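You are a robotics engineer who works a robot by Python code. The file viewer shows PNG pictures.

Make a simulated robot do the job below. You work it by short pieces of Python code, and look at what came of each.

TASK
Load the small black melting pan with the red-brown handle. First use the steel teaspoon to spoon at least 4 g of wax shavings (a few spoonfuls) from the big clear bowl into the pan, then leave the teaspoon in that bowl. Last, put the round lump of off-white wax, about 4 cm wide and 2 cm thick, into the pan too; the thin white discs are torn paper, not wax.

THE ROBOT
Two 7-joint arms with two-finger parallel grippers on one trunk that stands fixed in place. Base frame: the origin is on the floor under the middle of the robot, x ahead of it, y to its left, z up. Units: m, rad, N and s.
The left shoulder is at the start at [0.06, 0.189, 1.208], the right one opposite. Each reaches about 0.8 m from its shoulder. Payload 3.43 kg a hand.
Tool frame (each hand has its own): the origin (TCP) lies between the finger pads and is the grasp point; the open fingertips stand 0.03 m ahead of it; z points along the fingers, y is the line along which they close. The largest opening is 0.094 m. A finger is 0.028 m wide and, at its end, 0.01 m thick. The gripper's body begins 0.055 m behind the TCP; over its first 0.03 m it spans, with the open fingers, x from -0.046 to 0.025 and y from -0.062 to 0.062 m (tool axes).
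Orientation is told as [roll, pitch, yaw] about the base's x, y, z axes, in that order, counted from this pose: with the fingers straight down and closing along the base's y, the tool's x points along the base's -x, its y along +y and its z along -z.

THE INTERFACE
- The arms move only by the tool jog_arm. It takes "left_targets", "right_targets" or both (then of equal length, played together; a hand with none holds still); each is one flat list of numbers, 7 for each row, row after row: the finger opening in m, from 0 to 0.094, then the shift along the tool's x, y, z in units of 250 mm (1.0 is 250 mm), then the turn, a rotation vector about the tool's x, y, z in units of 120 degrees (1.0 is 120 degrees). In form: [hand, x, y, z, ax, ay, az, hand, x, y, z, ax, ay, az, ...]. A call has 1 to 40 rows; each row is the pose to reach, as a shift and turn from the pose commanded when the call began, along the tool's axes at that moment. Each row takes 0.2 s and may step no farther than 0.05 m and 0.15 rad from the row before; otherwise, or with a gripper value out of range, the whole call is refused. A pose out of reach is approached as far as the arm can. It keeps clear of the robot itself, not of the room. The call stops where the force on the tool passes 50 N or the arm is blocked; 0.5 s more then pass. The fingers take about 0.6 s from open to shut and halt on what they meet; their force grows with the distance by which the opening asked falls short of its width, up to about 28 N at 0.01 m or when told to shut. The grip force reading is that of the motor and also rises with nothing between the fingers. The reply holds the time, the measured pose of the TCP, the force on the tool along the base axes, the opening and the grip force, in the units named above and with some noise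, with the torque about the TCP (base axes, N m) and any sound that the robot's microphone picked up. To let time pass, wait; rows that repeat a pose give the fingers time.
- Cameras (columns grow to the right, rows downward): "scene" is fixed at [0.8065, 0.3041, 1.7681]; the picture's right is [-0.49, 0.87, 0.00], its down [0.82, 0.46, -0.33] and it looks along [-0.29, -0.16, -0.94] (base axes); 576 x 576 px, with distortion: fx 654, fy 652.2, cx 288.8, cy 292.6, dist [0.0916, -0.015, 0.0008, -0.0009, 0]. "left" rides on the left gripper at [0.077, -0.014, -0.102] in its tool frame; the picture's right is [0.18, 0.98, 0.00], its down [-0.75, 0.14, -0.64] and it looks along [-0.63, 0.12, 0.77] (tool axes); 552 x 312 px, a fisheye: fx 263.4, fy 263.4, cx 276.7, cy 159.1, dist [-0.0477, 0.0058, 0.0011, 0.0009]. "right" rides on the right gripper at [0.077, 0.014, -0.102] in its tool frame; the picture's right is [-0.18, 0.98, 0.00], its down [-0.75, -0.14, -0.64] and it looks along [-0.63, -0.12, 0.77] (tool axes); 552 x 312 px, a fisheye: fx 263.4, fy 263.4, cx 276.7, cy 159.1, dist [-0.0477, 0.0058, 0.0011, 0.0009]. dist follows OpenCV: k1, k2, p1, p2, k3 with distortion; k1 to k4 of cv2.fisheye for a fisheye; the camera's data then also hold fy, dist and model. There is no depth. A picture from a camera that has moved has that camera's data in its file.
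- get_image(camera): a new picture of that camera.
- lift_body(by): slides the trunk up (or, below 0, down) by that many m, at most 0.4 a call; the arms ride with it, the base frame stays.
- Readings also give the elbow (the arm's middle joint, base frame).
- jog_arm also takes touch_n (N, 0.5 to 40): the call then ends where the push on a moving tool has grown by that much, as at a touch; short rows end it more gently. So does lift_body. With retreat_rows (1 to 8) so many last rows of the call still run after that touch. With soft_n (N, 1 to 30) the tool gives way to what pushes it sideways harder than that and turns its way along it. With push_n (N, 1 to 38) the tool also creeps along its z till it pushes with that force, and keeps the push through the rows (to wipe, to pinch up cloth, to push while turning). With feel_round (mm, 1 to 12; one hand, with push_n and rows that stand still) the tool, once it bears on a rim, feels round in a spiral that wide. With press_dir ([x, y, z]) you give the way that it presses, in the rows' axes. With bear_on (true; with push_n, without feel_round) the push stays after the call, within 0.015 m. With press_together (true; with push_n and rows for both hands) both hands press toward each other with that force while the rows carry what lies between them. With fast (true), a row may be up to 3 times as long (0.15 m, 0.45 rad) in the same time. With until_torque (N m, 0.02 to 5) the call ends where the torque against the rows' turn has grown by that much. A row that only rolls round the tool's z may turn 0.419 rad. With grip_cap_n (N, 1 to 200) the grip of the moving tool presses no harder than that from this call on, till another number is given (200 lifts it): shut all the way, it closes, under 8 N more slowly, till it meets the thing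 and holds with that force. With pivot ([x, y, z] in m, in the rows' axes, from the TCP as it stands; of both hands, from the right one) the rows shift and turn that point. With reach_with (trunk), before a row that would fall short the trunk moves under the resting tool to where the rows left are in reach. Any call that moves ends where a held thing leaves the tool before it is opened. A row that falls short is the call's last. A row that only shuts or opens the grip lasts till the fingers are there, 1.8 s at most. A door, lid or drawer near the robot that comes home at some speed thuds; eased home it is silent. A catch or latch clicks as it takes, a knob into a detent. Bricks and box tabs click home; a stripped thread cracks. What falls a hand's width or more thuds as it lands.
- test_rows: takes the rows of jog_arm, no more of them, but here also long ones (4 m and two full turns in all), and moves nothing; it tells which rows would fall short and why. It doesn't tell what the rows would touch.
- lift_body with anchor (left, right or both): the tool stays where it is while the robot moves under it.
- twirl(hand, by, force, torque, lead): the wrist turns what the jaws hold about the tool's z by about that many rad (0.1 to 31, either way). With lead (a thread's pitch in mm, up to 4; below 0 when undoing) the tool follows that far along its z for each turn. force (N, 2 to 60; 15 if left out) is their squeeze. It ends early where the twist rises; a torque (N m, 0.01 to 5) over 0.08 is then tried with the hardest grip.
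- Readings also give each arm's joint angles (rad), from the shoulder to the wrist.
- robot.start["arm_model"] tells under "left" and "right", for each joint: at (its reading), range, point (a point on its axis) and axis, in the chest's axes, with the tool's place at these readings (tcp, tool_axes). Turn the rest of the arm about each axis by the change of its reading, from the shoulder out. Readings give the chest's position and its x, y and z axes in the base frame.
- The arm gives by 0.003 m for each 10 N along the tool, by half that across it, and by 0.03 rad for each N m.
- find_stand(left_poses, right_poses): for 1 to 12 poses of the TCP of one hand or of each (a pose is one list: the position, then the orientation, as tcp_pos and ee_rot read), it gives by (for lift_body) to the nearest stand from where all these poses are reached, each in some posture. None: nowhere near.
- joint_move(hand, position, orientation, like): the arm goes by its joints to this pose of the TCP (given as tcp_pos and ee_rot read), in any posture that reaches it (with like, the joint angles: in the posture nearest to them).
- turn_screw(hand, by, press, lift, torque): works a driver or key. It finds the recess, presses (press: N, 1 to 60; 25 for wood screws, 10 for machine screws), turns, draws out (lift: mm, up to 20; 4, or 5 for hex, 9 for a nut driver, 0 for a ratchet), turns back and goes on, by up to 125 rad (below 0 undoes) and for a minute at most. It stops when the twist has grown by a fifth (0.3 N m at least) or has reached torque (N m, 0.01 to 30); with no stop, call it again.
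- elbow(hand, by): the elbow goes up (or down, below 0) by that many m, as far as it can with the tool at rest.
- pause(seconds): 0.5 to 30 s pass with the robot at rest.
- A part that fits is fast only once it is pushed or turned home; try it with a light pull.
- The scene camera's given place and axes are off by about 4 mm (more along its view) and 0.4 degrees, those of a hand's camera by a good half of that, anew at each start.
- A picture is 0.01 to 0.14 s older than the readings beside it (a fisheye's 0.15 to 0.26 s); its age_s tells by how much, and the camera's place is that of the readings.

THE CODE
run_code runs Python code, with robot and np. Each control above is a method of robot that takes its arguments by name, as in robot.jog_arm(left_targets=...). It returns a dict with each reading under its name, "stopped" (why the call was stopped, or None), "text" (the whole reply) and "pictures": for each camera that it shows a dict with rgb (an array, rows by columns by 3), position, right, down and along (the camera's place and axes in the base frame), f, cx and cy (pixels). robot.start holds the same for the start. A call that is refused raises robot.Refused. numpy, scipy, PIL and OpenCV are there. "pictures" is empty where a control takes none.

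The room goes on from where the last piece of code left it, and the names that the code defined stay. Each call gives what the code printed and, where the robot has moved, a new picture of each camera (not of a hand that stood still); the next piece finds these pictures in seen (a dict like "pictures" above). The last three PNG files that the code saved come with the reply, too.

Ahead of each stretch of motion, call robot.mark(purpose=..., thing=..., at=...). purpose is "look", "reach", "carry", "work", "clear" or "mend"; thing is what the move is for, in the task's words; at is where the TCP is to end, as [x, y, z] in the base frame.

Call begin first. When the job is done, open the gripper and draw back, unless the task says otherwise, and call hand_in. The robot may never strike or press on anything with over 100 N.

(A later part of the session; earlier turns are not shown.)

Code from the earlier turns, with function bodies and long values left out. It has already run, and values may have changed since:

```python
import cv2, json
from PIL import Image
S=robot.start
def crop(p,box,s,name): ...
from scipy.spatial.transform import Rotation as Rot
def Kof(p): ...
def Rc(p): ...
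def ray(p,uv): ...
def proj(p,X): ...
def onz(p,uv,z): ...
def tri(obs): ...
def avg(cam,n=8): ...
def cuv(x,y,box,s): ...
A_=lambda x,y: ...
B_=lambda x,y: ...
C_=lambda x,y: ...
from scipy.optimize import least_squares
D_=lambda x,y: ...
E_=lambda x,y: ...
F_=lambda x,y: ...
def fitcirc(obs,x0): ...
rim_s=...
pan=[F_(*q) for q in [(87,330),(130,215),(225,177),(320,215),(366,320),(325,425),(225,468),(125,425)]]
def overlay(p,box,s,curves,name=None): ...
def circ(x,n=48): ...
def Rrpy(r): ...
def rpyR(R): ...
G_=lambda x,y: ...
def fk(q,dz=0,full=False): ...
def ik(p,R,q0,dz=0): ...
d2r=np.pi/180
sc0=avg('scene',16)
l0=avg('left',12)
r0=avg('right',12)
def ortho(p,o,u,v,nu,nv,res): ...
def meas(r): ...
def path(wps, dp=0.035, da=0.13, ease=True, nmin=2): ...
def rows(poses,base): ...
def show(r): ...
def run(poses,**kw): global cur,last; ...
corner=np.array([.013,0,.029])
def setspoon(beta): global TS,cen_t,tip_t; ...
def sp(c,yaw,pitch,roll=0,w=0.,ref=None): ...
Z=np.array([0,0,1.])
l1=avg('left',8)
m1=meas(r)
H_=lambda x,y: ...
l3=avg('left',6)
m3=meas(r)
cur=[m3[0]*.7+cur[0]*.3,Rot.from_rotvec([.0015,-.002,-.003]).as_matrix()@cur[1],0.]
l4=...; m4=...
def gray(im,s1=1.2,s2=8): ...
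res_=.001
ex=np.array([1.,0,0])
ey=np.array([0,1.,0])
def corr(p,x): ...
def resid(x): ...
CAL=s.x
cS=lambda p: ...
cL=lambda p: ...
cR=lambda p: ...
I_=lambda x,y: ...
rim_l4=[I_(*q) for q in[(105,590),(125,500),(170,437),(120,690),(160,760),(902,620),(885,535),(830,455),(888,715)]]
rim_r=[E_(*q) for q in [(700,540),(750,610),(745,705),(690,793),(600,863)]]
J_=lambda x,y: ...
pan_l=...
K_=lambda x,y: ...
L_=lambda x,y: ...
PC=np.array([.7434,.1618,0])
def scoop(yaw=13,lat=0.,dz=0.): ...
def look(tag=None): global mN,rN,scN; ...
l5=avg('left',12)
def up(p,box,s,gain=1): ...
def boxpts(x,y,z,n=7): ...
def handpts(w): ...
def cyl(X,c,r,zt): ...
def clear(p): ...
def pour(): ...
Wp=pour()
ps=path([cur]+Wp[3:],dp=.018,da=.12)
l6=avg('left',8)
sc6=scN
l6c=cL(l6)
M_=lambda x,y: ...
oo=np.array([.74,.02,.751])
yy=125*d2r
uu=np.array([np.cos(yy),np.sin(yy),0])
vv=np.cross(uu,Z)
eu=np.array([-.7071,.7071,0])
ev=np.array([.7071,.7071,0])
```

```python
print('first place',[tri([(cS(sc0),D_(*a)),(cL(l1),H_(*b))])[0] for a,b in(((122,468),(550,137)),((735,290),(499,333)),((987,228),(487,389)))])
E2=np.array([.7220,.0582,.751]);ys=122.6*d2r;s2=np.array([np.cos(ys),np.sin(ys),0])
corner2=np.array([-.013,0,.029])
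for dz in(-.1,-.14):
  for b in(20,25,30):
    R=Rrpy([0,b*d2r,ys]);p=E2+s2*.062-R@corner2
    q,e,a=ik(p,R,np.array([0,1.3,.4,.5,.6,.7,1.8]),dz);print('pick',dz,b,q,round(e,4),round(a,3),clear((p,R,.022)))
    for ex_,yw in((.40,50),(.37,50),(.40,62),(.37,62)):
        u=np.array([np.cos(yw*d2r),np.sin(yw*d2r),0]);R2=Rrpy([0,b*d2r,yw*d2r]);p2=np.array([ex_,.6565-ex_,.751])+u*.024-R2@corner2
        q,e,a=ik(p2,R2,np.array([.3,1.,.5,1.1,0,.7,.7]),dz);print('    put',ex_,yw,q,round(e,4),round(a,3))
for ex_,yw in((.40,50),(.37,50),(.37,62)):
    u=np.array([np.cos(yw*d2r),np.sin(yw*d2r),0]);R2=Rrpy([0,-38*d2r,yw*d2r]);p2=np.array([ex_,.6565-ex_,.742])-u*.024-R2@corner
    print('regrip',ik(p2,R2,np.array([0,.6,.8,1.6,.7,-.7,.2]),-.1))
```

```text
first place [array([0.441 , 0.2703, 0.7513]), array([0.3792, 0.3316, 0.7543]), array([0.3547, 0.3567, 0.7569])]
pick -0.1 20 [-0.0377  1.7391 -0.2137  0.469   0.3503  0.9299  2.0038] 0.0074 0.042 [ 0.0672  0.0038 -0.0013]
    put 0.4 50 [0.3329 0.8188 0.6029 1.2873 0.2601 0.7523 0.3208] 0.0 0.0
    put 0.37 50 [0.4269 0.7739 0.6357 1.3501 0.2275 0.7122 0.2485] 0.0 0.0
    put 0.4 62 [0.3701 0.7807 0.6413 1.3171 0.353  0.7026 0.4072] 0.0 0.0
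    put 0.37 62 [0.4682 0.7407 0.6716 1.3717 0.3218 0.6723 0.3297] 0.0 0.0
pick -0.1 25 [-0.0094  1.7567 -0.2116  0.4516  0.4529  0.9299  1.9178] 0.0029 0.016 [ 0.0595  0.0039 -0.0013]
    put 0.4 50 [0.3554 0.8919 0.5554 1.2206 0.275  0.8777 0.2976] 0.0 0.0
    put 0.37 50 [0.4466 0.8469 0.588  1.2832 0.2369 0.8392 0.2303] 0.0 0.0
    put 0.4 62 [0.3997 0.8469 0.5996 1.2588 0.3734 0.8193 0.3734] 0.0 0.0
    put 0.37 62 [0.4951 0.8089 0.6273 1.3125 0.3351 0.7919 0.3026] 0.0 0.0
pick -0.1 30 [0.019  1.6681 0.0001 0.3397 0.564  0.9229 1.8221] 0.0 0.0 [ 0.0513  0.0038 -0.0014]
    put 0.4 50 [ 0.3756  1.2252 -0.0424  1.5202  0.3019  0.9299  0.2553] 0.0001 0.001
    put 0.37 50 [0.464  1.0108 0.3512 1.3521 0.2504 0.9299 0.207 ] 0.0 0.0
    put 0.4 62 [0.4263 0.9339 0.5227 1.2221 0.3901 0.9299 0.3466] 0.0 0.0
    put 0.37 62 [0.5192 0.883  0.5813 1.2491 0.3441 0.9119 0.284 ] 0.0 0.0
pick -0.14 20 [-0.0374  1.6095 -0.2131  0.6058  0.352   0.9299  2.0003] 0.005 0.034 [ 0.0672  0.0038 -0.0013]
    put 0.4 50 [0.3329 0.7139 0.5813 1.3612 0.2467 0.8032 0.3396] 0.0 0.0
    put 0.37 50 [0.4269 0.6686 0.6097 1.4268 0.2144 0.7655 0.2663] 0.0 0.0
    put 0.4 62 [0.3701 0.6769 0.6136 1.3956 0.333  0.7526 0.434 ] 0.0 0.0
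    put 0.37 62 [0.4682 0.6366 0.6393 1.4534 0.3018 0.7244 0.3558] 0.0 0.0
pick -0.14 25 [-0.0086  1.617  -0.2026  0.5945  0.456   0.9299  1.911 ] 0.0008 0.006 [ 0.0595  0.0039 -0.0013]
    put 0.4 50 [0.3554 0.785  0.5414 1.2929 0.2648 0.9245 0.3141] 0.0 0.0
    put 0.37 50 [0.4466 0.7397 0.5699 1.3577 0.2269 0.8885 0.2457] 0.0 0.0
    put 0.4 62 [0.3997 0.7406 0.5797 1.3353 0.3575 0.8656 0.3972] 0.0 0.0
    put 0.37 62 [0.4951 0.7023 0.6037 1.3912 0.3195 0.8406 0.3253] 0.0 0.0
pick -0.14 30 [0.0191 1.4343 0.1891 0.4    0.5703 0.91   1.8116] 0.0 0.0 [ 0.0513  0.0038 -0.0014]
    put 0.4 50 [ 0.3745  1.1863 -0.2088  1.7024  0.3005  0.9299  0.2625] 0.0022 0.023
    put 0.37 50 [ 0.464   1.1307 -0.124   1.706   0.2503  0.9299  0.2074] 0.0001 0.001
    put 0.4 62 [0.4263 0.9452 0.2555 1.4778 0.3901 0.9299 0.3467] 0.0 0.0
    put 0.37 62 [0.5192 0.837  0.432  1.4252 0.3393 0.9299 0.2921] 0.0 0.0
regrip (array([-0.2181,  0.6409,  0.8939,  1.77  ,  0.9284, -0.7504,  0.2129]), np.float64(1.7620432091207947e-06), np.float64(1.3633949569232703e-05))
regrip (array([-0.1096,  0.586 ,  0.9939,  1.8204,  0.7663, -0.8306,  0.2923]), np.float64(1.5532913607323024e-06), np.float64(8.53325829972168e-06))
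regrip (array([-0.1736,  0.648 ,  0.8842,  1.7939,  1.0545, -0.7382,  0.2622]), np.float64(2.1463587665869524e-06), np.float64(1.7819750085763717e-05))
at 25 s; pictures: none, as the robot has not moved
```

```python
Rp=Rrpy([0,30*d2r,ys]);pp=E2+s2*.060-Rp@corner2
robot.mark(purpose='mend',thing='steel teaspoon',at=list(map(float,pp)))
r=robot.lift_body(by=-.12,anchor='both');last=r;show(r);print(r['text'].split('\n')[-1])
m=meas(r);cur=[m[0],m[1],0.]
vv=np.cross(s2,Z)
pre=(pp+Z*.028-vv*.003,Rp,.016)
ps=path([cur,(pp+Z*.052-vv*.006+s2*.008,Rrpy([-10*d2r,24*d2r,102*d2r]),.016),pre],dp=.02,da=.13)
for p in ps: print(p[0],clear(p))
print(robot.test_rows(left_targets=rows(ps+[(pp-Z*.004,Rp,.016)],cur))['text'])
```

```text
stopped: None t 28.2 p [0.6589, 0.1525, 0.8541] rpy [-40.7  -0.2  38.2] F [0.0, 0.3, 0.8] T [0.02, -0.02, -0.01] w 0.0002 21.7 q [0.133, 1.077, 0.639, 0.578, 1.019, 0.721, -0.222] chest [0.0029, 0.0001, 1.1446]
chest axes: [[1.0, 0.0, -0.0022], [0.0, 1.0, -0.0007], [0.0022, 0.0007, 1.0]]
[0.6596 0.1504 0.8541] [0.0465 0.0408 0.0705]
[0.6609 0.1464 0.8538] [0.0503 0.0407 0.0694]
[0.6628 0.1415 0.853 ] [0.0567 0.0407 0.0677]
[0.6647 0.1369 0.8518] [0.0644 0.0405 0.0657]
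[0.6667 0.1326 0.8501] [0.0729 0.0396 0.0635]
[0.6687 0.1286 0.8481] [0.0753 0.0377 0.0608]
[0.6709 0.125  0.8456] [0.0768 0.0347 0.0579]
[0.6731 0.1217 0.8428] [0.0788 0.0309 0.055 ]
[0.6753 0.1187 0.8397] [0.0812 0.0267 0.0521]
[0.6776 0.1161 0.8362] [0.0814 0.0227 0.0492]
[0.6799 0.1137 0.8316] [0.0776 0.0189 0.0453]
[0.6824 0.1117 0.8228] [0.0715 0.016  0.0375]
[0.6844 0.1104 0.8147] [0.0677 0.0156 0.0302]
[0.6854 0.1099 0.8106] [0.0663 0.0148 0.0266]
left hand would fall short: row 15 (row 15: joint 6 at its end (1 is at the shoulder); short by 0.017 m and 0.0 rad; the last pose is in reach with the trunk moved by -0.05 m; with reach_with the robot looks for a place from which the rows are in reach)
at 28 s; pictures: scene
```

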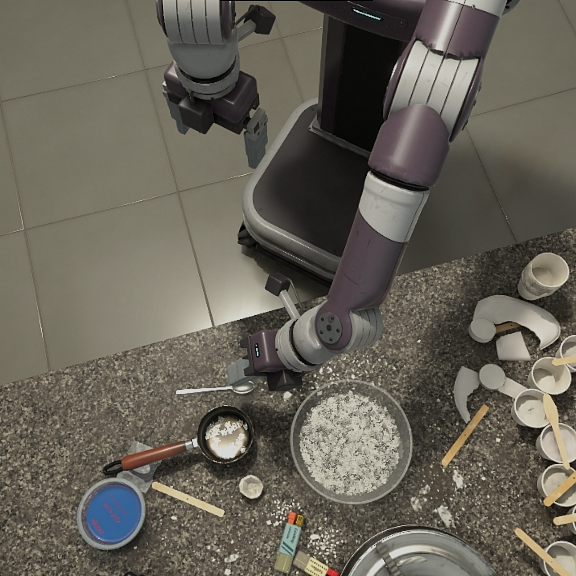

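```python
print(last['text'])
r=robot.lift_body(by=-.06,anchor='left');last=r;print(r['text'])
m=meas(r);cur=[m[0],m[1],0.]
ps=path([cur,(pp+Z*.052-vv*.006+s2*.008,Rrpy([-10*d2r,24*d2r,102*d2r]),.016),pre],dp=.02,da=.13)
print(robot.test_rows(left_targets=rows(ps+[(pp-Z*.004,Rp,.016)],cur))['text'])
```

```text
time_s: 28.2
left_tcp_pos: [0.6589, 0.1525, 0.8541]
left_ee_rot: [-0.711, -0.004, 0.666]
left_force: [0.0, 0.3, 0.8]
left_ft_torque: [0.02, -0.02, -0.01]
left_grip_width: 0.0002
left_grip_force: 21.7
left_joint angles: [0.133, 1.077, 0.639, 0.578, 1.019, 0.721, -0.222]
left_elbow: [0.3452, 0.2266, 1.1653]
right_tcp_pos: [0.4391, 0.0037, 1.0472]
right_ee_rot: [-0.003, 0.003, 0.003]
right_force: [-0.3, 0.0, -0.6]
right_ft_torque: [0.0, 0.0, 0.0]
right_grip_width: 0.094
right_grip_force: 0.0
right_joint angles: [-0.471, 0.251, 0.581, 1.351, -0.002, 0.958, 0.471]
right_elbow: [0.2207, -0.1064, 1.3831]
right hand out of reach, approached as far as the arm can: row 1
trunk travel left (down, up): [-0.718, 0.272]
chest position: [0.0029, 0.0001, 1.1446]
chest axes: [[1.0, 0.0, -0.0022], [0.0, 1.0, -0.0007], [0.0022, 0.0007, 1.0]]
time_s: 29.9
left_tcp_pos: [0.658, 0.152, 0.8548]
left_ee_rot: [-0.711, -0.003, 0.666]
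left_force: [-0.4, -0.3, 0.3]
left_ft_torque: [0.01, 0.0, 0.01]
left_grip_width: 0.0002
left_grip_force: 21.6
left_joint angles: [0.133, 0.906, 0.67, 0.656, 0.965, 0.752, -0.15]
left_elbow: [0.3387, 0.2236, 1.1499]
right_tcp_pos: [0.438, 0.003, 0.9863]
right_ee_rot: [-0.003, 0.003, 0.003]
right_force: [-0.4, -0.4, 0.3]
right_ft_torque: [-0.02, 0.03, -0.05]
right_grip_width: 0.094
right_grip_force: 0.1
right_joint angles: [-0.471, 0.237, 0.62, 1.325, -0.002, 0.96, 0.471]
right_elbow: [0.2205, -0.1074, 1.323]
trunk travel left (down, up): [-0.658, 0.332]
chest position: [0.0024, 0.0017, 1.0875]
chest axes: [[1.0, 0.0, -0.0022], [0.0, 1.0, -0.0007], [0.0022, 0.0007, 1.0]]
every row is in reach
at 30 s; pictures: scene, right
```

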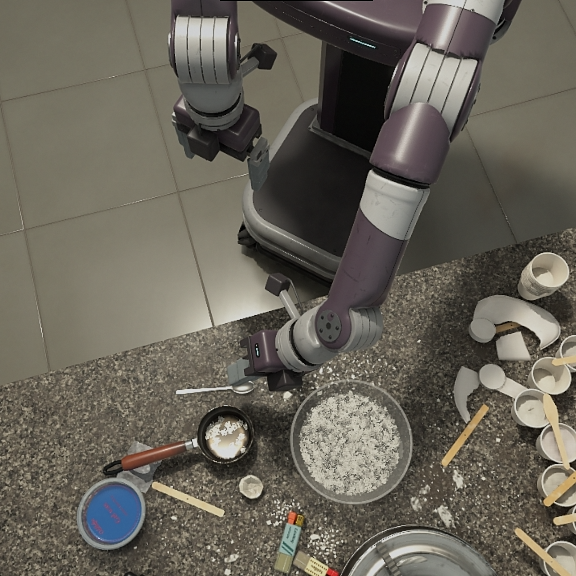

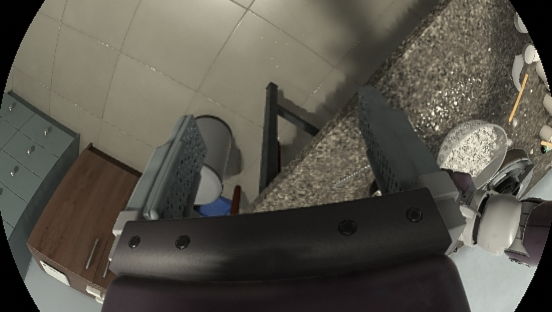

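```python
r=run(ps);m7=meas(r)
l7=cL(avg('left',8));sc7=cS(avg('scene',4))
line=E2+np.outer(np.linspace(0,.12,13),s2)+Z*.002
def fing(m,w): return m[0]+np.array([[x,s*w/2,.029] for x in(-.013,0,.013) for s in(-1,1)])@m[1].T
overlay(l7,(190,20,370,200),5,[line,fing(m7,.016),fing((pp,Rp),.016)],'a.png')
overlay(sc7,(165,345,275,430),9,[line,fing(m7,.016),fing((pp,Rp),.016)],'b.png')
```

```text
stopped: None t 33.0 p [0.6876, 0.11, 0.811] rpy [ -0.1  29.9 122.8] F [-0.2, 0.0, -0.2] T [0.02, 0.02, 0.0] w 0.0151 0.0 q [0.012, 1.386, 0.11, 0.599, 0.6, 0.843, 1.768] chest [0.0026, 0.0014, 1.0875]
  err [0.0022 0.0001 0.0004] [ 0.0023 -0.0006  0.0042]
at 33 s; pictures: scene, left, a.png, b.png
```

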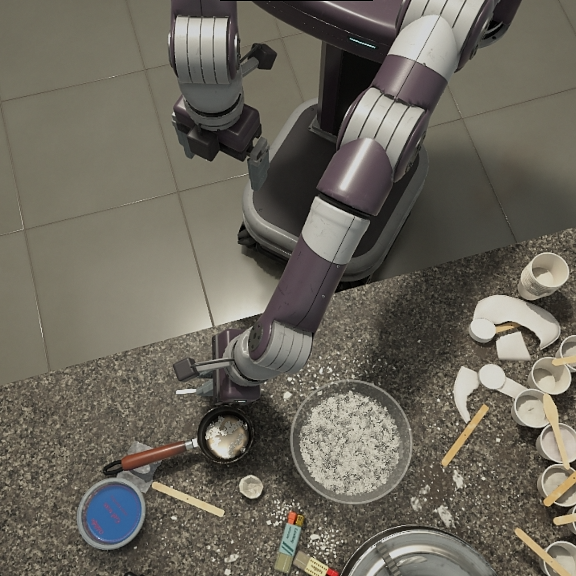

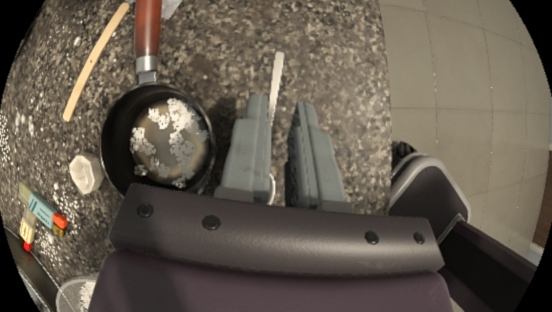

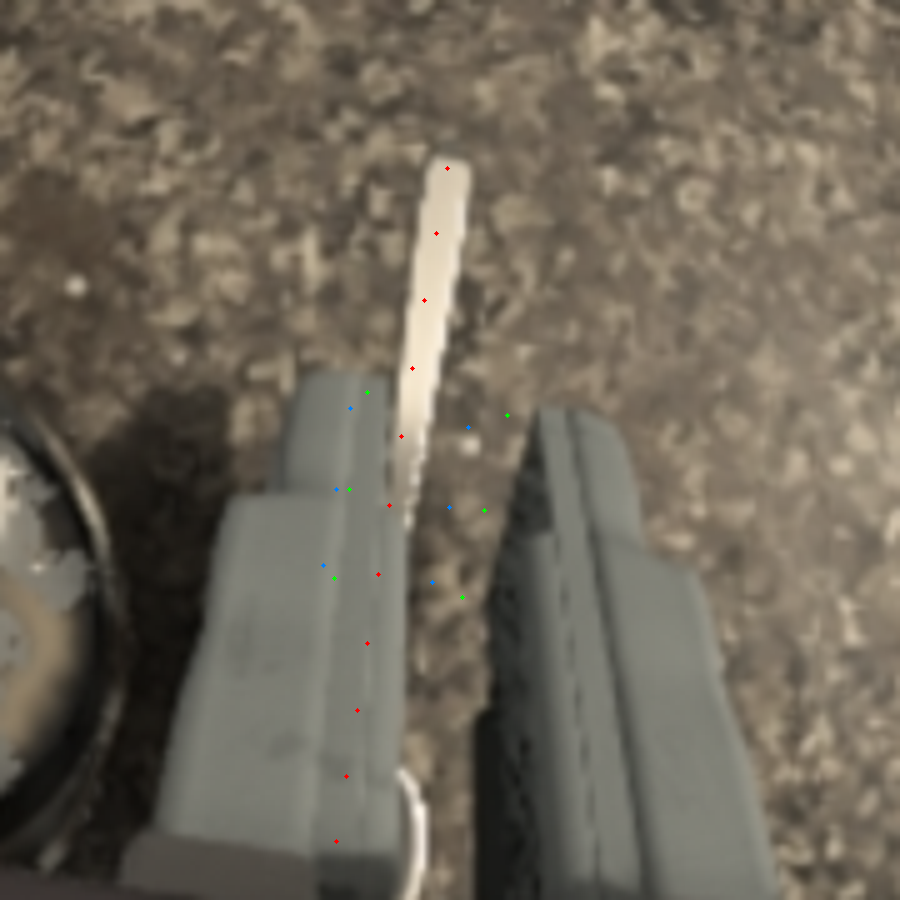

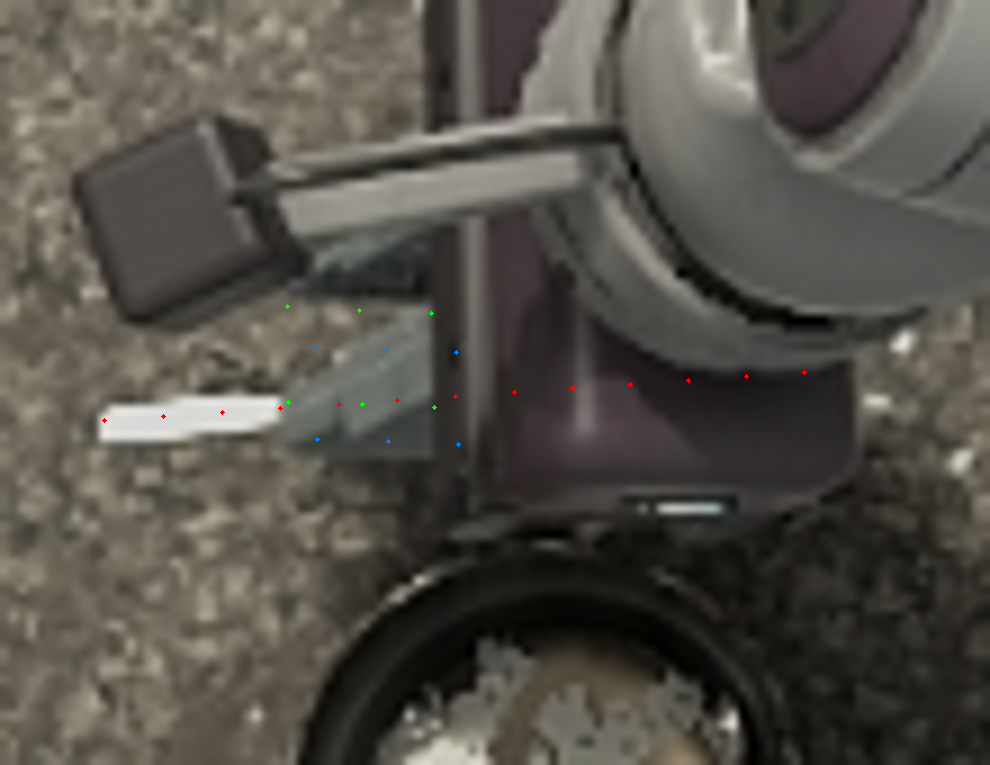

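```python
l7r=avg('left',6)
print(m7[1].T@(l7r['position']-m7[0]),m7[1].T@Rc(l7r))
for p,m in((l0,meas(S)),(l1,m1),(l3,m3),(l4,m4)): print(m[1].T@(p['position']-m[0]))
N_=lambda x,y:cuv(x,y,(190,20),5)
camT=np.array([.077,-.014,-.102]);RcT=Rot.from_matrix([m[1].T@Rc(p) for p,m in((l0,meas(S)),(l3,m3),(l4,m4))]).mean().as_matrix()
def toolpose(p):
    R=Rc(p)@RcT.T;return p['position']-R@camT,R
tp=toolpose(l7r);print(tp[0],rpyR(tp[1])/d2r,cur[0])
for cam in(l7r,cL(l7r)):
    o=tp[1].T@(cam['position']-tp[0])
    for q in[(388,378),(539,405)]:
        d=tp[1].T@ray(cam,N_(*q));print('finger',o+d*(.0135-o[0])/d[0])
    for q,z in[((450,160),.753),((432,290),.7535),((420,390),.754)]:
        X=onz(cam,N_(*q),z);print('handle',X,tp[1].T@(X-tp[0]))
crop(l7r,(60,70,230,200),7,'a.png')
```

```text
[ 0.0765 -0.0124 -0.1019] [[ 0.1818 -0.7541 -0.6311]
 [ 0.9833  0.1385  0.1178]
 [-0.0014 -0.642   0.7667]]
[ 0.0762 -0.0157 -0.1016]
[ 0.078  -0.0137 -0.1022]
[ 0.0776 -0.0139 -0.1031]
[ 0.0758 -0.0161 -0.1012]
[0.6861 0.1095 0.8106] [ -0.1622  29.9489 122.6149] [0.6854 0.1099 0.8106]
finger [ 0.0135 -0.0073  0.0284]
finger [0.0135 0.0096 0.028 ]
handle [0.7212 0.0588 0.753 ] [ 0.0246 -0.002   0.0807]
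handle [0.7102 0.075  0.7535] [ 0.0079 -0.0014  0.0705]
handle [0.7019 0.0868 0.754 ] [-0.0044 -0.0008  0.0629]
finger [ 0.0135 -0.0073  0.0332]
finger [0.0135 0.0105 0.0329]
handle [0.7226 0.0569 0.753 ] [ 0.0266 -0.0021  0.0819]
handle [0.7114 0.0733 0.7535] [ 0.0097 -0.0015  0.0715]
handle [0.7029 0.0852 0.754 ] [-0.0027 -0.0009  0.0638]
at 33 s; pictures: a.png
```

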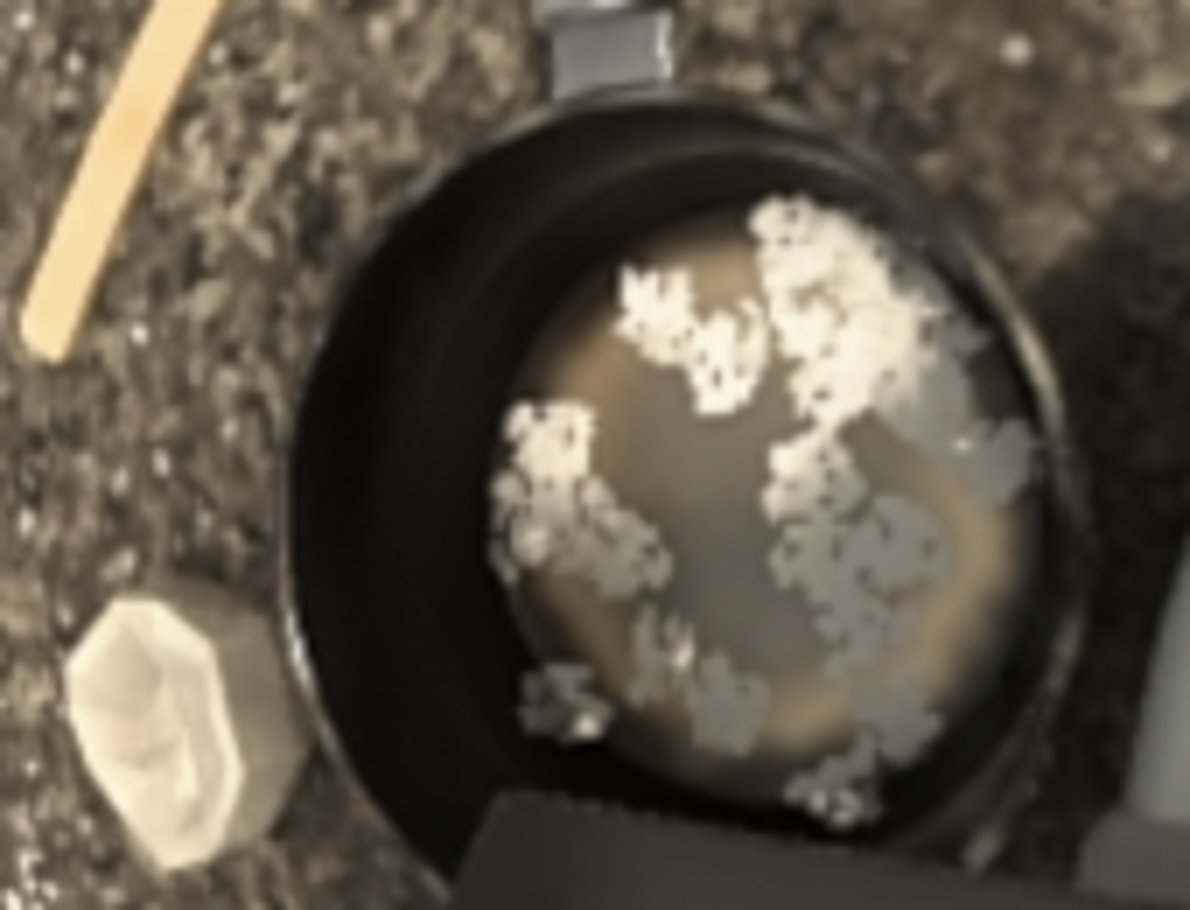

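```python
def sync(w):
    global cur
    t=toolpose(avg('left',3));cur=[t[0],t[1],w];return cur
sync(.016);Rp=Rrpy([0,30*d2r,123*d2r])
pp=cur[0]+vv*.0012+s2*.002;pp[2]=.7826
ps=path([cur,(pp+Z*.005,Rp,.016)],dp=.008,ease=False)+[(pp+Z*h,Rp,.016) for h in np.arange(.004,-.0061,-.001)]
r=run(ps,touch_n=2.5);sync(.016);print(cur[0],len(ps))
l8=avg('left',6);crop(l8,(200,40,360,200),5,'a.png')
```

```text
stopped: stopped in row 10 (left hand): the force on the tool changed by as much as was asked; the commanded pose now lies on the row's line, as far along as the tool got t 35.8 p [0.6872, 0.1125, 0.7841] rpy [  0.   29.9 123.1] F [-1.1, 0.4, 1.2] T [-0.01, 0.04, -0.01] w 0.015 0.0 q [0.016, 1.496, 0.07, 0.525, 0.599, 0.848, 1.773] chest [0.0023, 0.0014, 1.0875]
[0.6879 0.1126 0.7834] 14
at 36 s; pictures: scene, left, a.png
```

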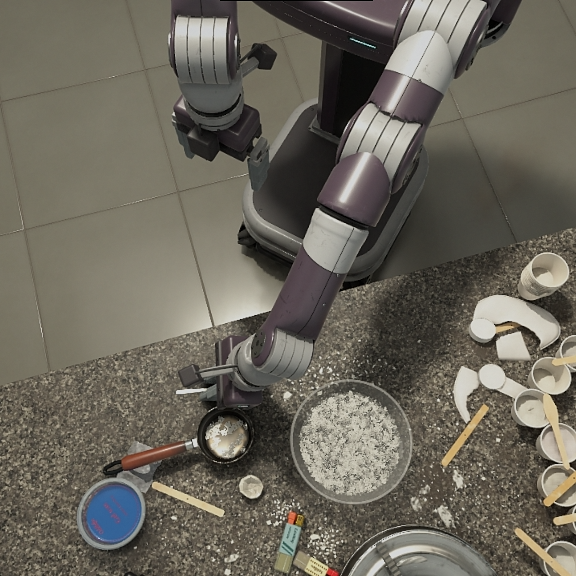

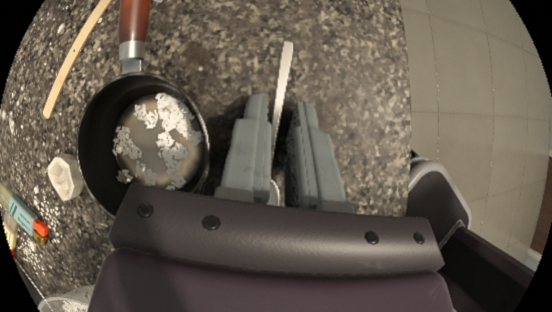

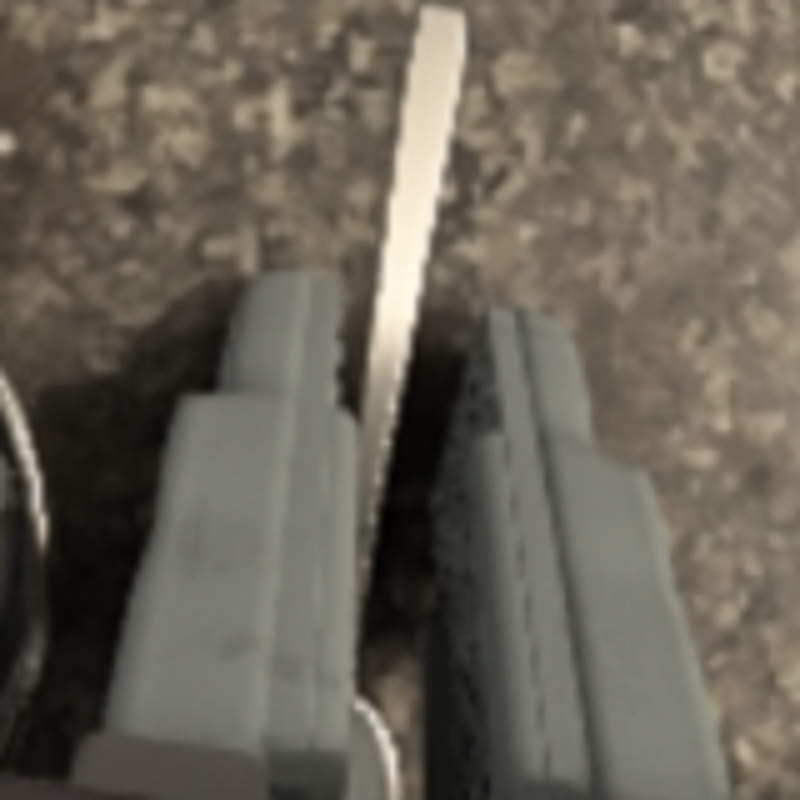

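```python
r=run([(cur[0],cur[1],0.)],grip_cap_n=10);sync(0.)
l9=avg('left',6);crop(l9,(200,30,360,210),5,'a.png')
yw=60*d2r;u=np.array([np.cos(yw),np.sin(yw),0]);EP=np.array([.375,.6565-.375,.751])
Rq=Rrpy([0,30*d2r,yw]);pq=EP+u*.023-Rq@corner2;pq[2]=.7826
ps=path([cur,(cur[0]+Z*.012-vv*.008,cur[1],0.),(np.array([.60,.13,.798]),Rrpy([0,30*d2r,112*d2r]),0.),(np.array([.47,.245,.797]),Rrpy([0,30*d2r,80*d2r]),0.),(pq+Z*.008,Rq,0.)],dp=.025,da=.1)
print(np.min([clear(p) for p in ps],0),len(ps))
print(robot.test_rows(left_targets=rows(ps+[(pq-Z*.002,Rq,0.)],cur))['text'])
```

```text
stopped: None t 37.5 p [0.687, 0.1127, 0.7841] rpy [  0.2  30.3 123.1] F [-0.1, 0.3, 0.9] T [0.0, -0.02, 0.0] w 0.0038 11.1 q [0.017, 1.494, 0.073, 0.527, 0.607, 0.848, 1.766] chest [0.0025, 0.0015, 1.0875]
  err [-0.0009  0.0001  0.0007] [-0.0087  0.0006 -0.0011]
[0.0347 0.0159 0.0061] 17
every row is in reach
at 38 s; pictures: scene, left, a.png
```

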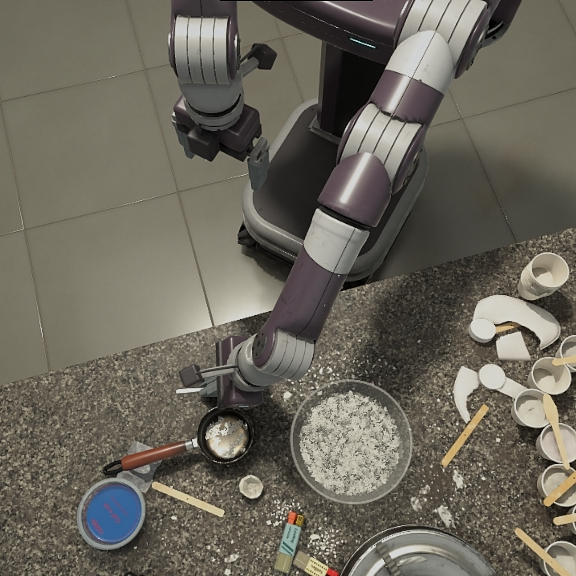

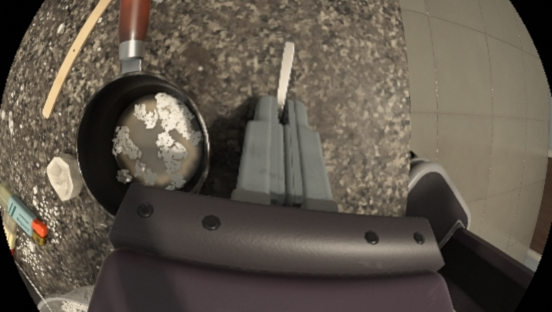

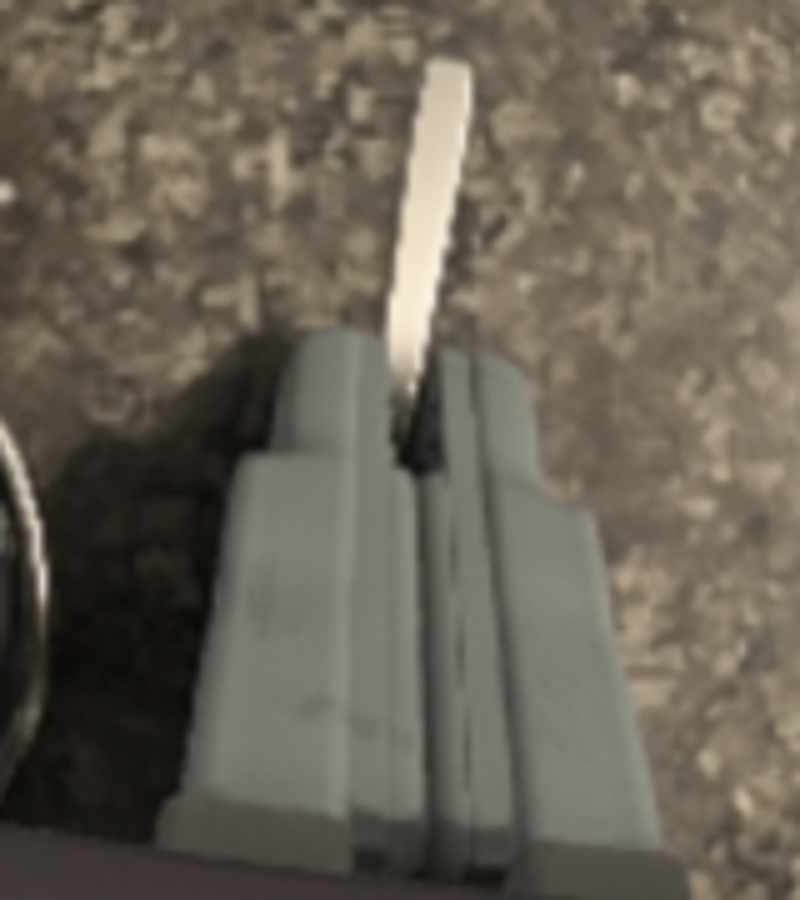

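```python
ps=path([cur,(cur[0]+Z*.012-vv*.008,cur[1],0.),(np.array([.60,.135,.798]),Rrpy([0,30*d2r,112*d2r]),0.),(np.array([.475,.255,.797]),Rrpy([0,30*d2r,80*d2r]),0.),(pq+Z*.008+u*.012,Rq,0.)],dp=.025,da=.1)
robot.mark(purpose='mend',thing='steel teaspoon',at=list(map(float,pq)))
r=run(ps);sync(0.);print(cur[0])
l10=avg('left',6);r10=cR(avg('right',6));sc10=cS(avg('scene',4))
edge=np.array([[x,.6565-x,.751] for x in np.linspace(.33,.42,10)])
overlay(cL(l10),(180,10,380,210),5,[edge],'a.png')
```

```text
stopped: stopped in row 7 (left hand): the held thing left the tool; the commanded pose is now the measured one t 39.2 p [0.5611, 0.1617, 0.8012] rpy [ -0.2  30.3 102.9] F [-0.1, -0.2, 0.0] T [-0.04, -0.02, -0.02] w 0.0006 0.1 q [0.152, 0.908, 0.536, 1.042, 0.794, 0.78, 1.03] chest [0.0019, 0.0019, 1.0875]
[0.5602 0.1625 0.8008]
at 39 s; pictures: scene, left, a.png
```

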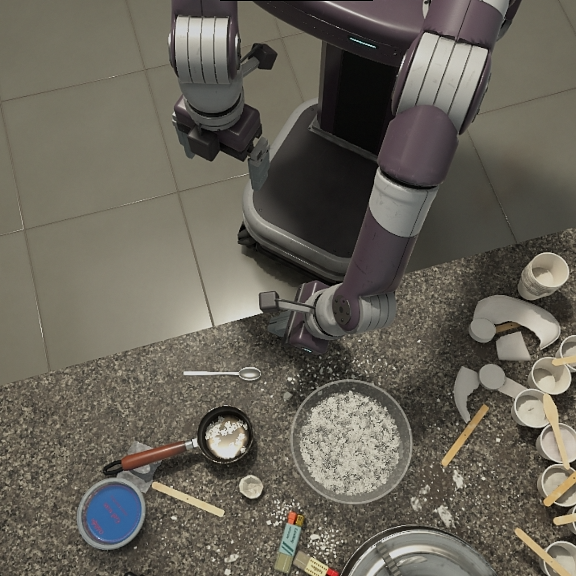

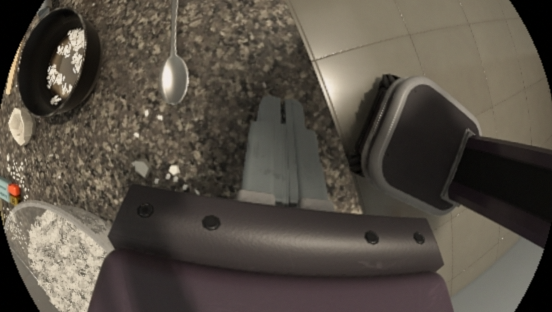

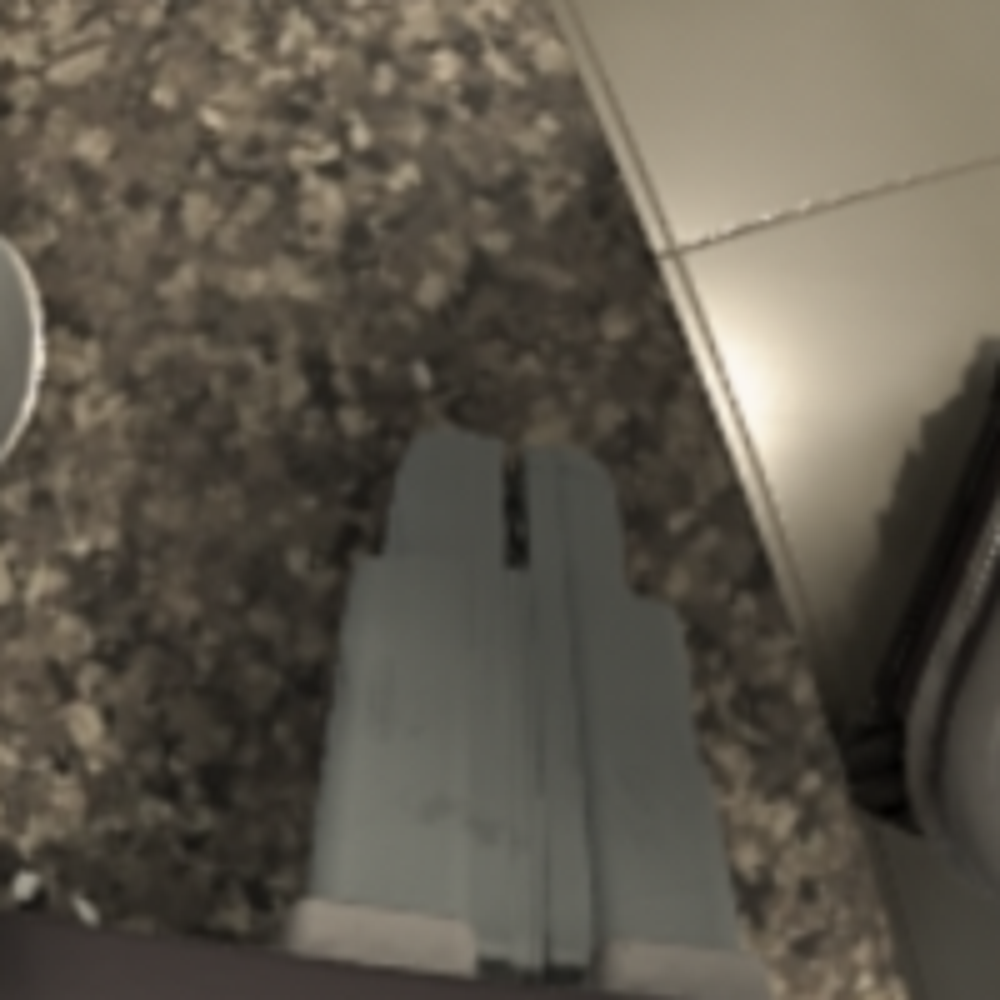

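```python
oo=np.array([.71,.02,.754]);yy=119*d2r;uu=np.array([np.cos(yy),np.sin(yy),0]);vv=np.cross(uu,Z)
Image.fromarray(np.vstack([ortho(p,oo-vv*.03,uu,vv,1000,300,.0002) for p in(sc10,cL(l10))])).save('b.png')
crop(sc0,(230,270,450,400),5,'a.png')
```

```text
at 39 s; pictures: b.png, a.png
```

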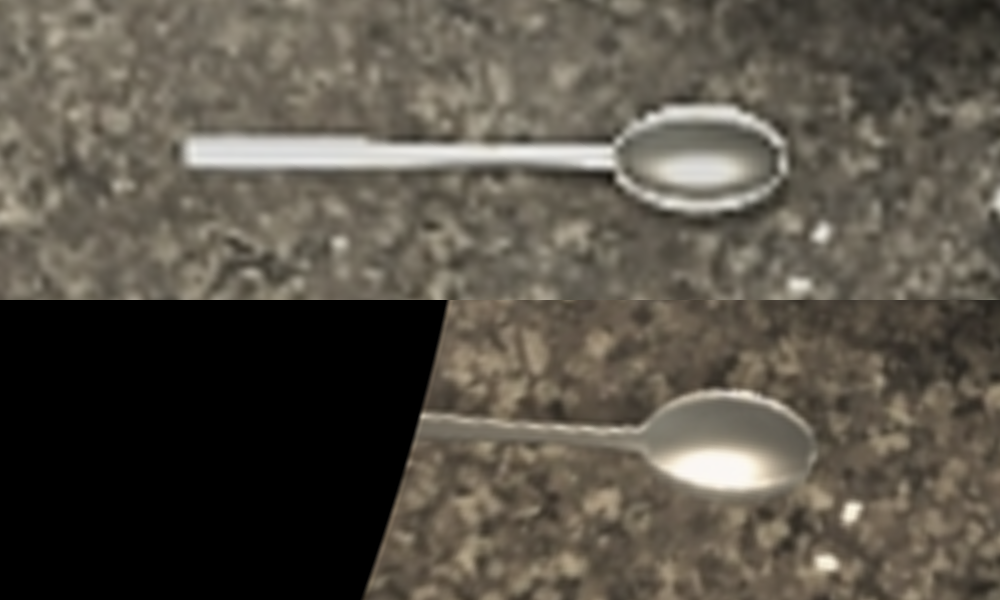

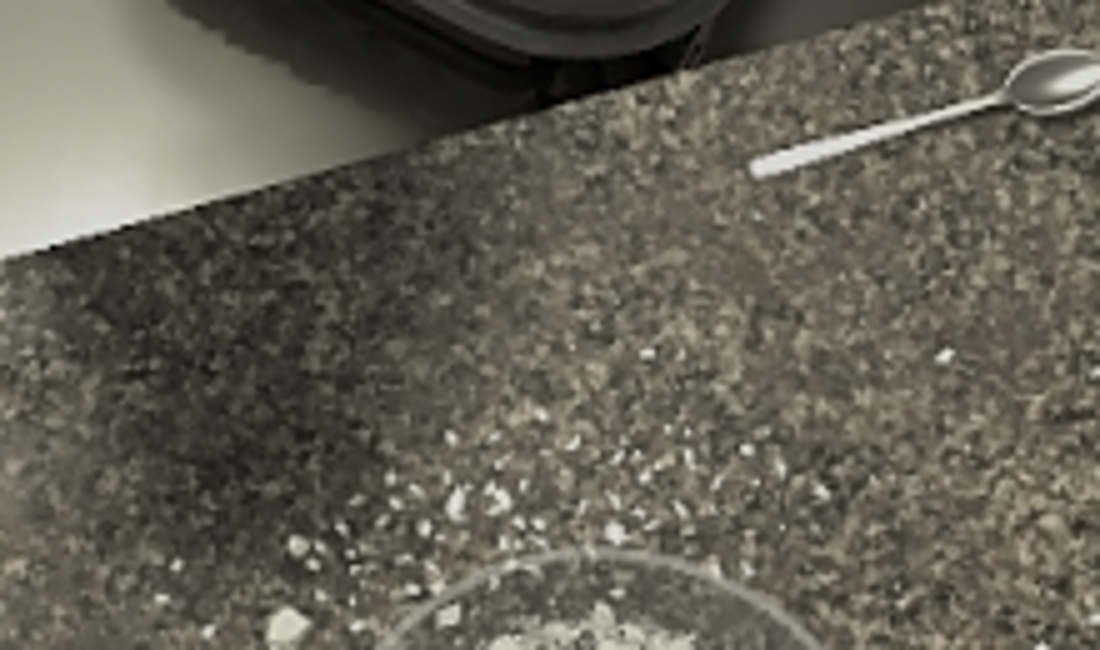

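```python
o_=np.array([.33,-0.04,.750])
gs=gray(ortho(sc0,o_,ex,ey,520,600,res_))
views=[('L',l0),('L',l1),('L',l4),('R',r0),('L',l5),('L',l6),('L',l7r),('L',l8),('L',l10)]
M=[]
for vi,(k,p) in enumerate(views):
    im=ortho(p,o_,ex,ey,520,600,res_);gv=gray(im);n=0
    for y in range(30,570,16):
        for x in range(30,490,16):
            if o_[0]+o_[1]+x*res_+y*res_<.685: continue
            if im[y-16:y+16,x-16:x+16].sum(2).min()==0: continue
            c=cv2.matchTemplate(gs[y-27:y+27,x-27:x+27],gv[y-16:y+16,x-16:x+16],cv2.TM_CCOEFF_NORMED)
            j,i=np.unravel_index(c.argmax(),c.shape)
            if c.max()<.62 or i in(0,22) or j in(0,22) or gs[y-18:y+18,x-18:x+18].std()>15: continue
            di=.5*(c[j,i-1]-c[j,i+1])/(c[j,i-1]-2*c[j,i]+c[j,i+1]);dj=.5*(c[j-1,i]-c[j+1,i])/(c[j-1,i]-2*c[j,i]+c[j+1,i])
            X=o_+[x*res_,y*res_,0];Xs=X+np.array([i+di-11,j+dj-11,0])*res_
            M.append((vi,proj(p,X),proj(sc0,Xs)));n+=1
    print(k,n,end='; ')
MA=[(np.array([m[1] for m in M if m[0]==vi]),np.array([m[2] for m in M if m[0]==vi])) for vi in range(len(views))]
def resid(x):
    s=corr(sc0,x[:6]);out=[]
    for vi,(k,p) in enumerate(views):
        q=corr(p,(x[6:12] if k=='L' else x[12:18])+x[19+6*vi:25+6*vi]);a,b=MA[vi]
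        if len(a)>1: out+=list(((onz(q,a,x[18])-onz(s,b,x[18]))[:,:2]/.0005).ravel())
    pri=np.r_[x[:3]/[.004,.004,.007],x[3:6]/.007,x[6:9]/.002,x[9:12]/.004,x[12:15]/.0025,x[15:18]/.005,(x[18]-.750)/.0005,(x[19:].reshape(-1,6)/[.001,.001,.001,.004,.004,.004]).ravel()]
    return np.r_[out,pri]
s=least_squares(resid,np.r_[np.zeros(18),.75,np.zeros(6*len(views))],loss='soft_l1');CAL1=CAL;CAL=s.x;print();print(CAL[:19]);print(CAL[19:].reshape(-1,6))
sc10=cS(avg('scene',6))
Image.fromarray(np.vstack([ortho(p,oo-vv*.03,uu,vv,1000,300,.0002) for p in(sc10,cL(l10))])).save('b.png')
print('rim',fitcirc([(cS(sc0),rim_s),(cR(r0),rim_r),(cL(l4),rim_l4)],[.68,.33,.82,.09]))
print('pan',fitcirc([(cS(sc0),pan),(cL(l4),pan_l)],[.745,.163,.8,.04]))
```

```text
L 204; L 57; L 160; R 196; L 69; L 104; L 39; L 35; L 43; 
[-0.0015  0.0021  0.0116 -0.0006  0.0032  0.0072 -0.0002 -0.0015 -0.0013 -0.0005 -0.0001 -0.0011 -0.0002  0.0001  0.0004 -0.0003  0.001  -0.0028  0.7503]
[[-0.0003  0.0015 -0.0003  0.0004  0.0021 -0.0001]
 [ 0.0001 -0.0007 -0.0001  0.0003 -0.0005  0.0004]
 [ 0.0004 -0.0004 -0.0002 -0.0005  0.0007 -0.0012]
 [-0.      0.      0.0001 -0.0002  0.0006 -0.0017]
 [ 0.0003 -0.0003 -0.0001  0.0001 -0.0018 -0.002 ]
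 [ 0.      0.0003 -0.0005 -0.0012  0.0017 -0.0001]
 [ 0.0001  0.0005 -0.0003 -0.0046 -0.0083  0.0143]
 [ 0.0003  0.0005  0.0011  0.0008  0.0018  0.0022]
 [-0.0031 -0.0072  0.0006  0.0033 -0.0001 -0.0294]]
rim (array([0.6651, 0.3253, 0.8102, 0.0845]), np.float64(0.0006668231589413919))
pan (array([0.7426, 0.1617, 0.7877, 0.0412]), np.float64(0.0015003724852563178))
at 39 s; pictures: b.png
```

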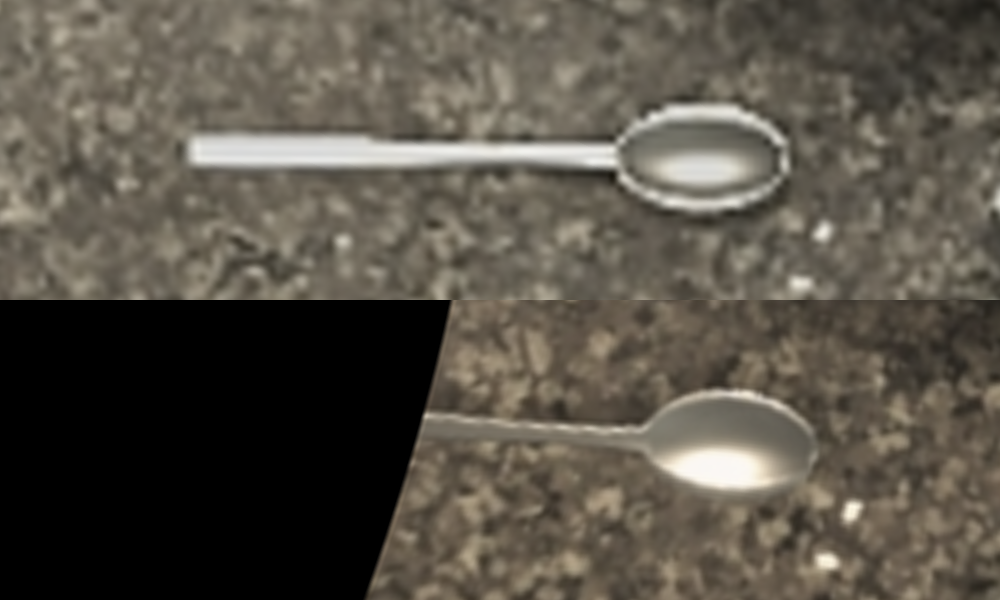

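```python
ys=118.2*d2r;SB=np.array([.6435,.1437,.754]);gp=np.array([-.004,0,.028])
def over(c,yaw,z,w,b=11):
    R=Rrpy([0,b*d2r,yaw]);p=np.array([c[0],c[1],0])-R@gp;p[2]=z;return (p,R,w)
zc=.7827
sync(.003)
a=over(SB,ys,zc+.016,.036);a=(a[0]-[.004,0,0],a[1],a[2])
ps1=path([cur,(cur[0]*.5+a[0]*.5+Z*.004,Rrpy([0,20*d2r,111*d2r]),.036),a,over(SB,ys,zc+.008,.036)],dp=.02,da=.1)
ps2=[over(SB,ys,zc+h,.036) for h in np.r_[.0055,np.arange(.004,-.0061,-.001)]]
yw=48*d2r;u=np.array([np.cos(yw),np.sin(yw),0]);EP=np.array([.39,.6565-.39,.75]);SB2=EP+u*.066
slide=[over((.60,.16),113*d2r,zc,0),over((.51,.24),85*d2r,zc,0),over(SB2,yw,zc,0)]
print(np.min([clear(p) for p in ps1+ps2[:5]+path([ps2[4]]+slide)],0))
t=robot.test_rows(left_targets=rows(ps1+ps2+slide,cur))['text'];print(t)
if t.startswith('every'):
    robot.mark(purpose='mend',thing='steel teaspoon',at=list(map(float,ps2[5][0])))
    r=run(ps1);r=run(ps2,touch_n=2.5);sync(.036);print(cur[0])
    l8=avg('left',6);crop(l8,(190,40,370,210),5,'a.png')
```

```text
[ 0.0236  0.0222 -0.0004]
every row is in reach
stopped: None t 41.1 p [0.6431, 0.1426, 0.7913] rpy [  0.1  10.9 118.2] F [-0.1, -0.3, 0.0] T [0.0, -0.02, -0.01] w 0.0355 0.1 q [-0.019, 1.323, 0.138, 0.681, 0.211, 0.918, 1.96] chest [0.0025, 0.0014, 1.0875]
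  err [ 0.0003 -0.0023  0.0006] [ 0.0008  0.0027 -0.0004]
stopped: stopped in row 9 (left hand): the force on the tool changed by as much as was asked; the commanded pose now lies on the row's line, as far along as the tool got t 43.5 p [0.6427, 0.143, 0.7824] rpy [  0.1  10.9 118.2] F [-0.4, -0.3, 1.9] T [0.04, 0.05, 0.02] w 0.0354 0.1 q [-0.019, 1.349, 0.133, 0.663, 0.211, 0.913, 1.958] chest [0.0023, 0.0014, 1.0875]
[0.643  0.144  0.7822]
at 43 s; pictures: scene, left, a.png
```

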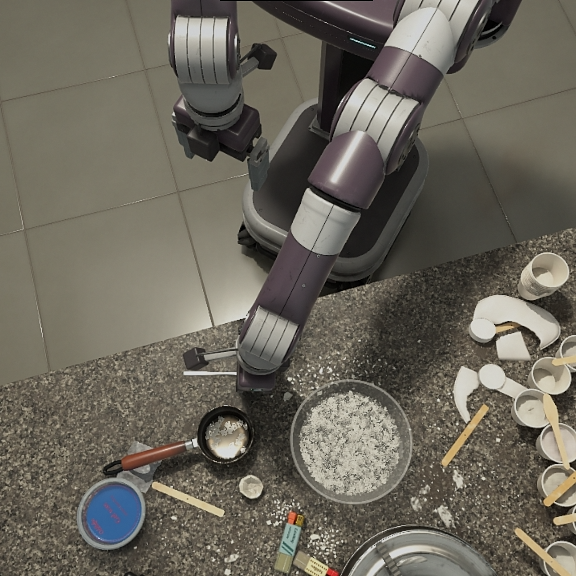

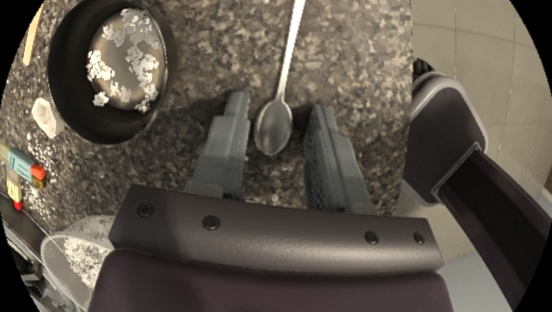

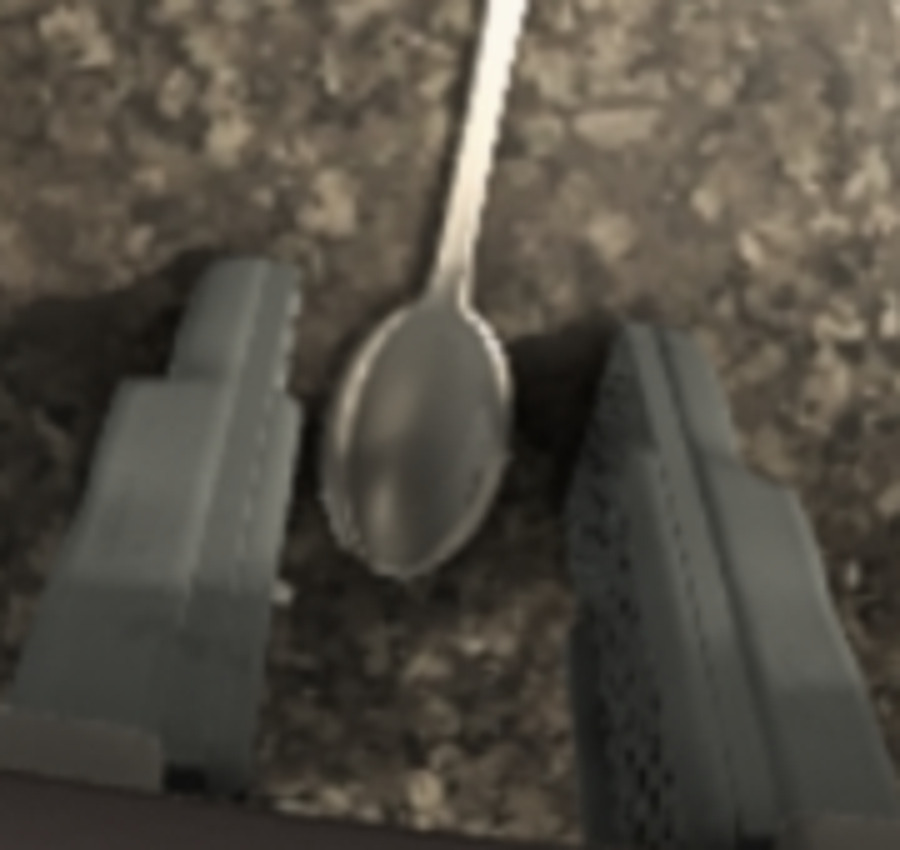

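```python
r=run([(cur[0],cur[1],0.)],grip_cap_n=7.5);sync(0.)
l9=avg('left',6);crop(l9,(190,0,370,190),5,'a.png')
```

```text
stopped: None t 44.9 p [0.6427, 0.1429, 0.7824] rpy [  0.   10.8 118.2] F [-0.6, -1.2, 0.5] T [-0.02, 0.05, 0.0] w 0.0212 7.8 q [-0.021, 1.346, 0.136, 0.667, 0.209, 0.909, 1.962] chest [0.0025, 0.0014, 1.0875]
  err [-0.0003 -0.0011  0.0002] [0.0035 0.0014 0.0017]
at 45 s; pictures: scene, left, a.png
```

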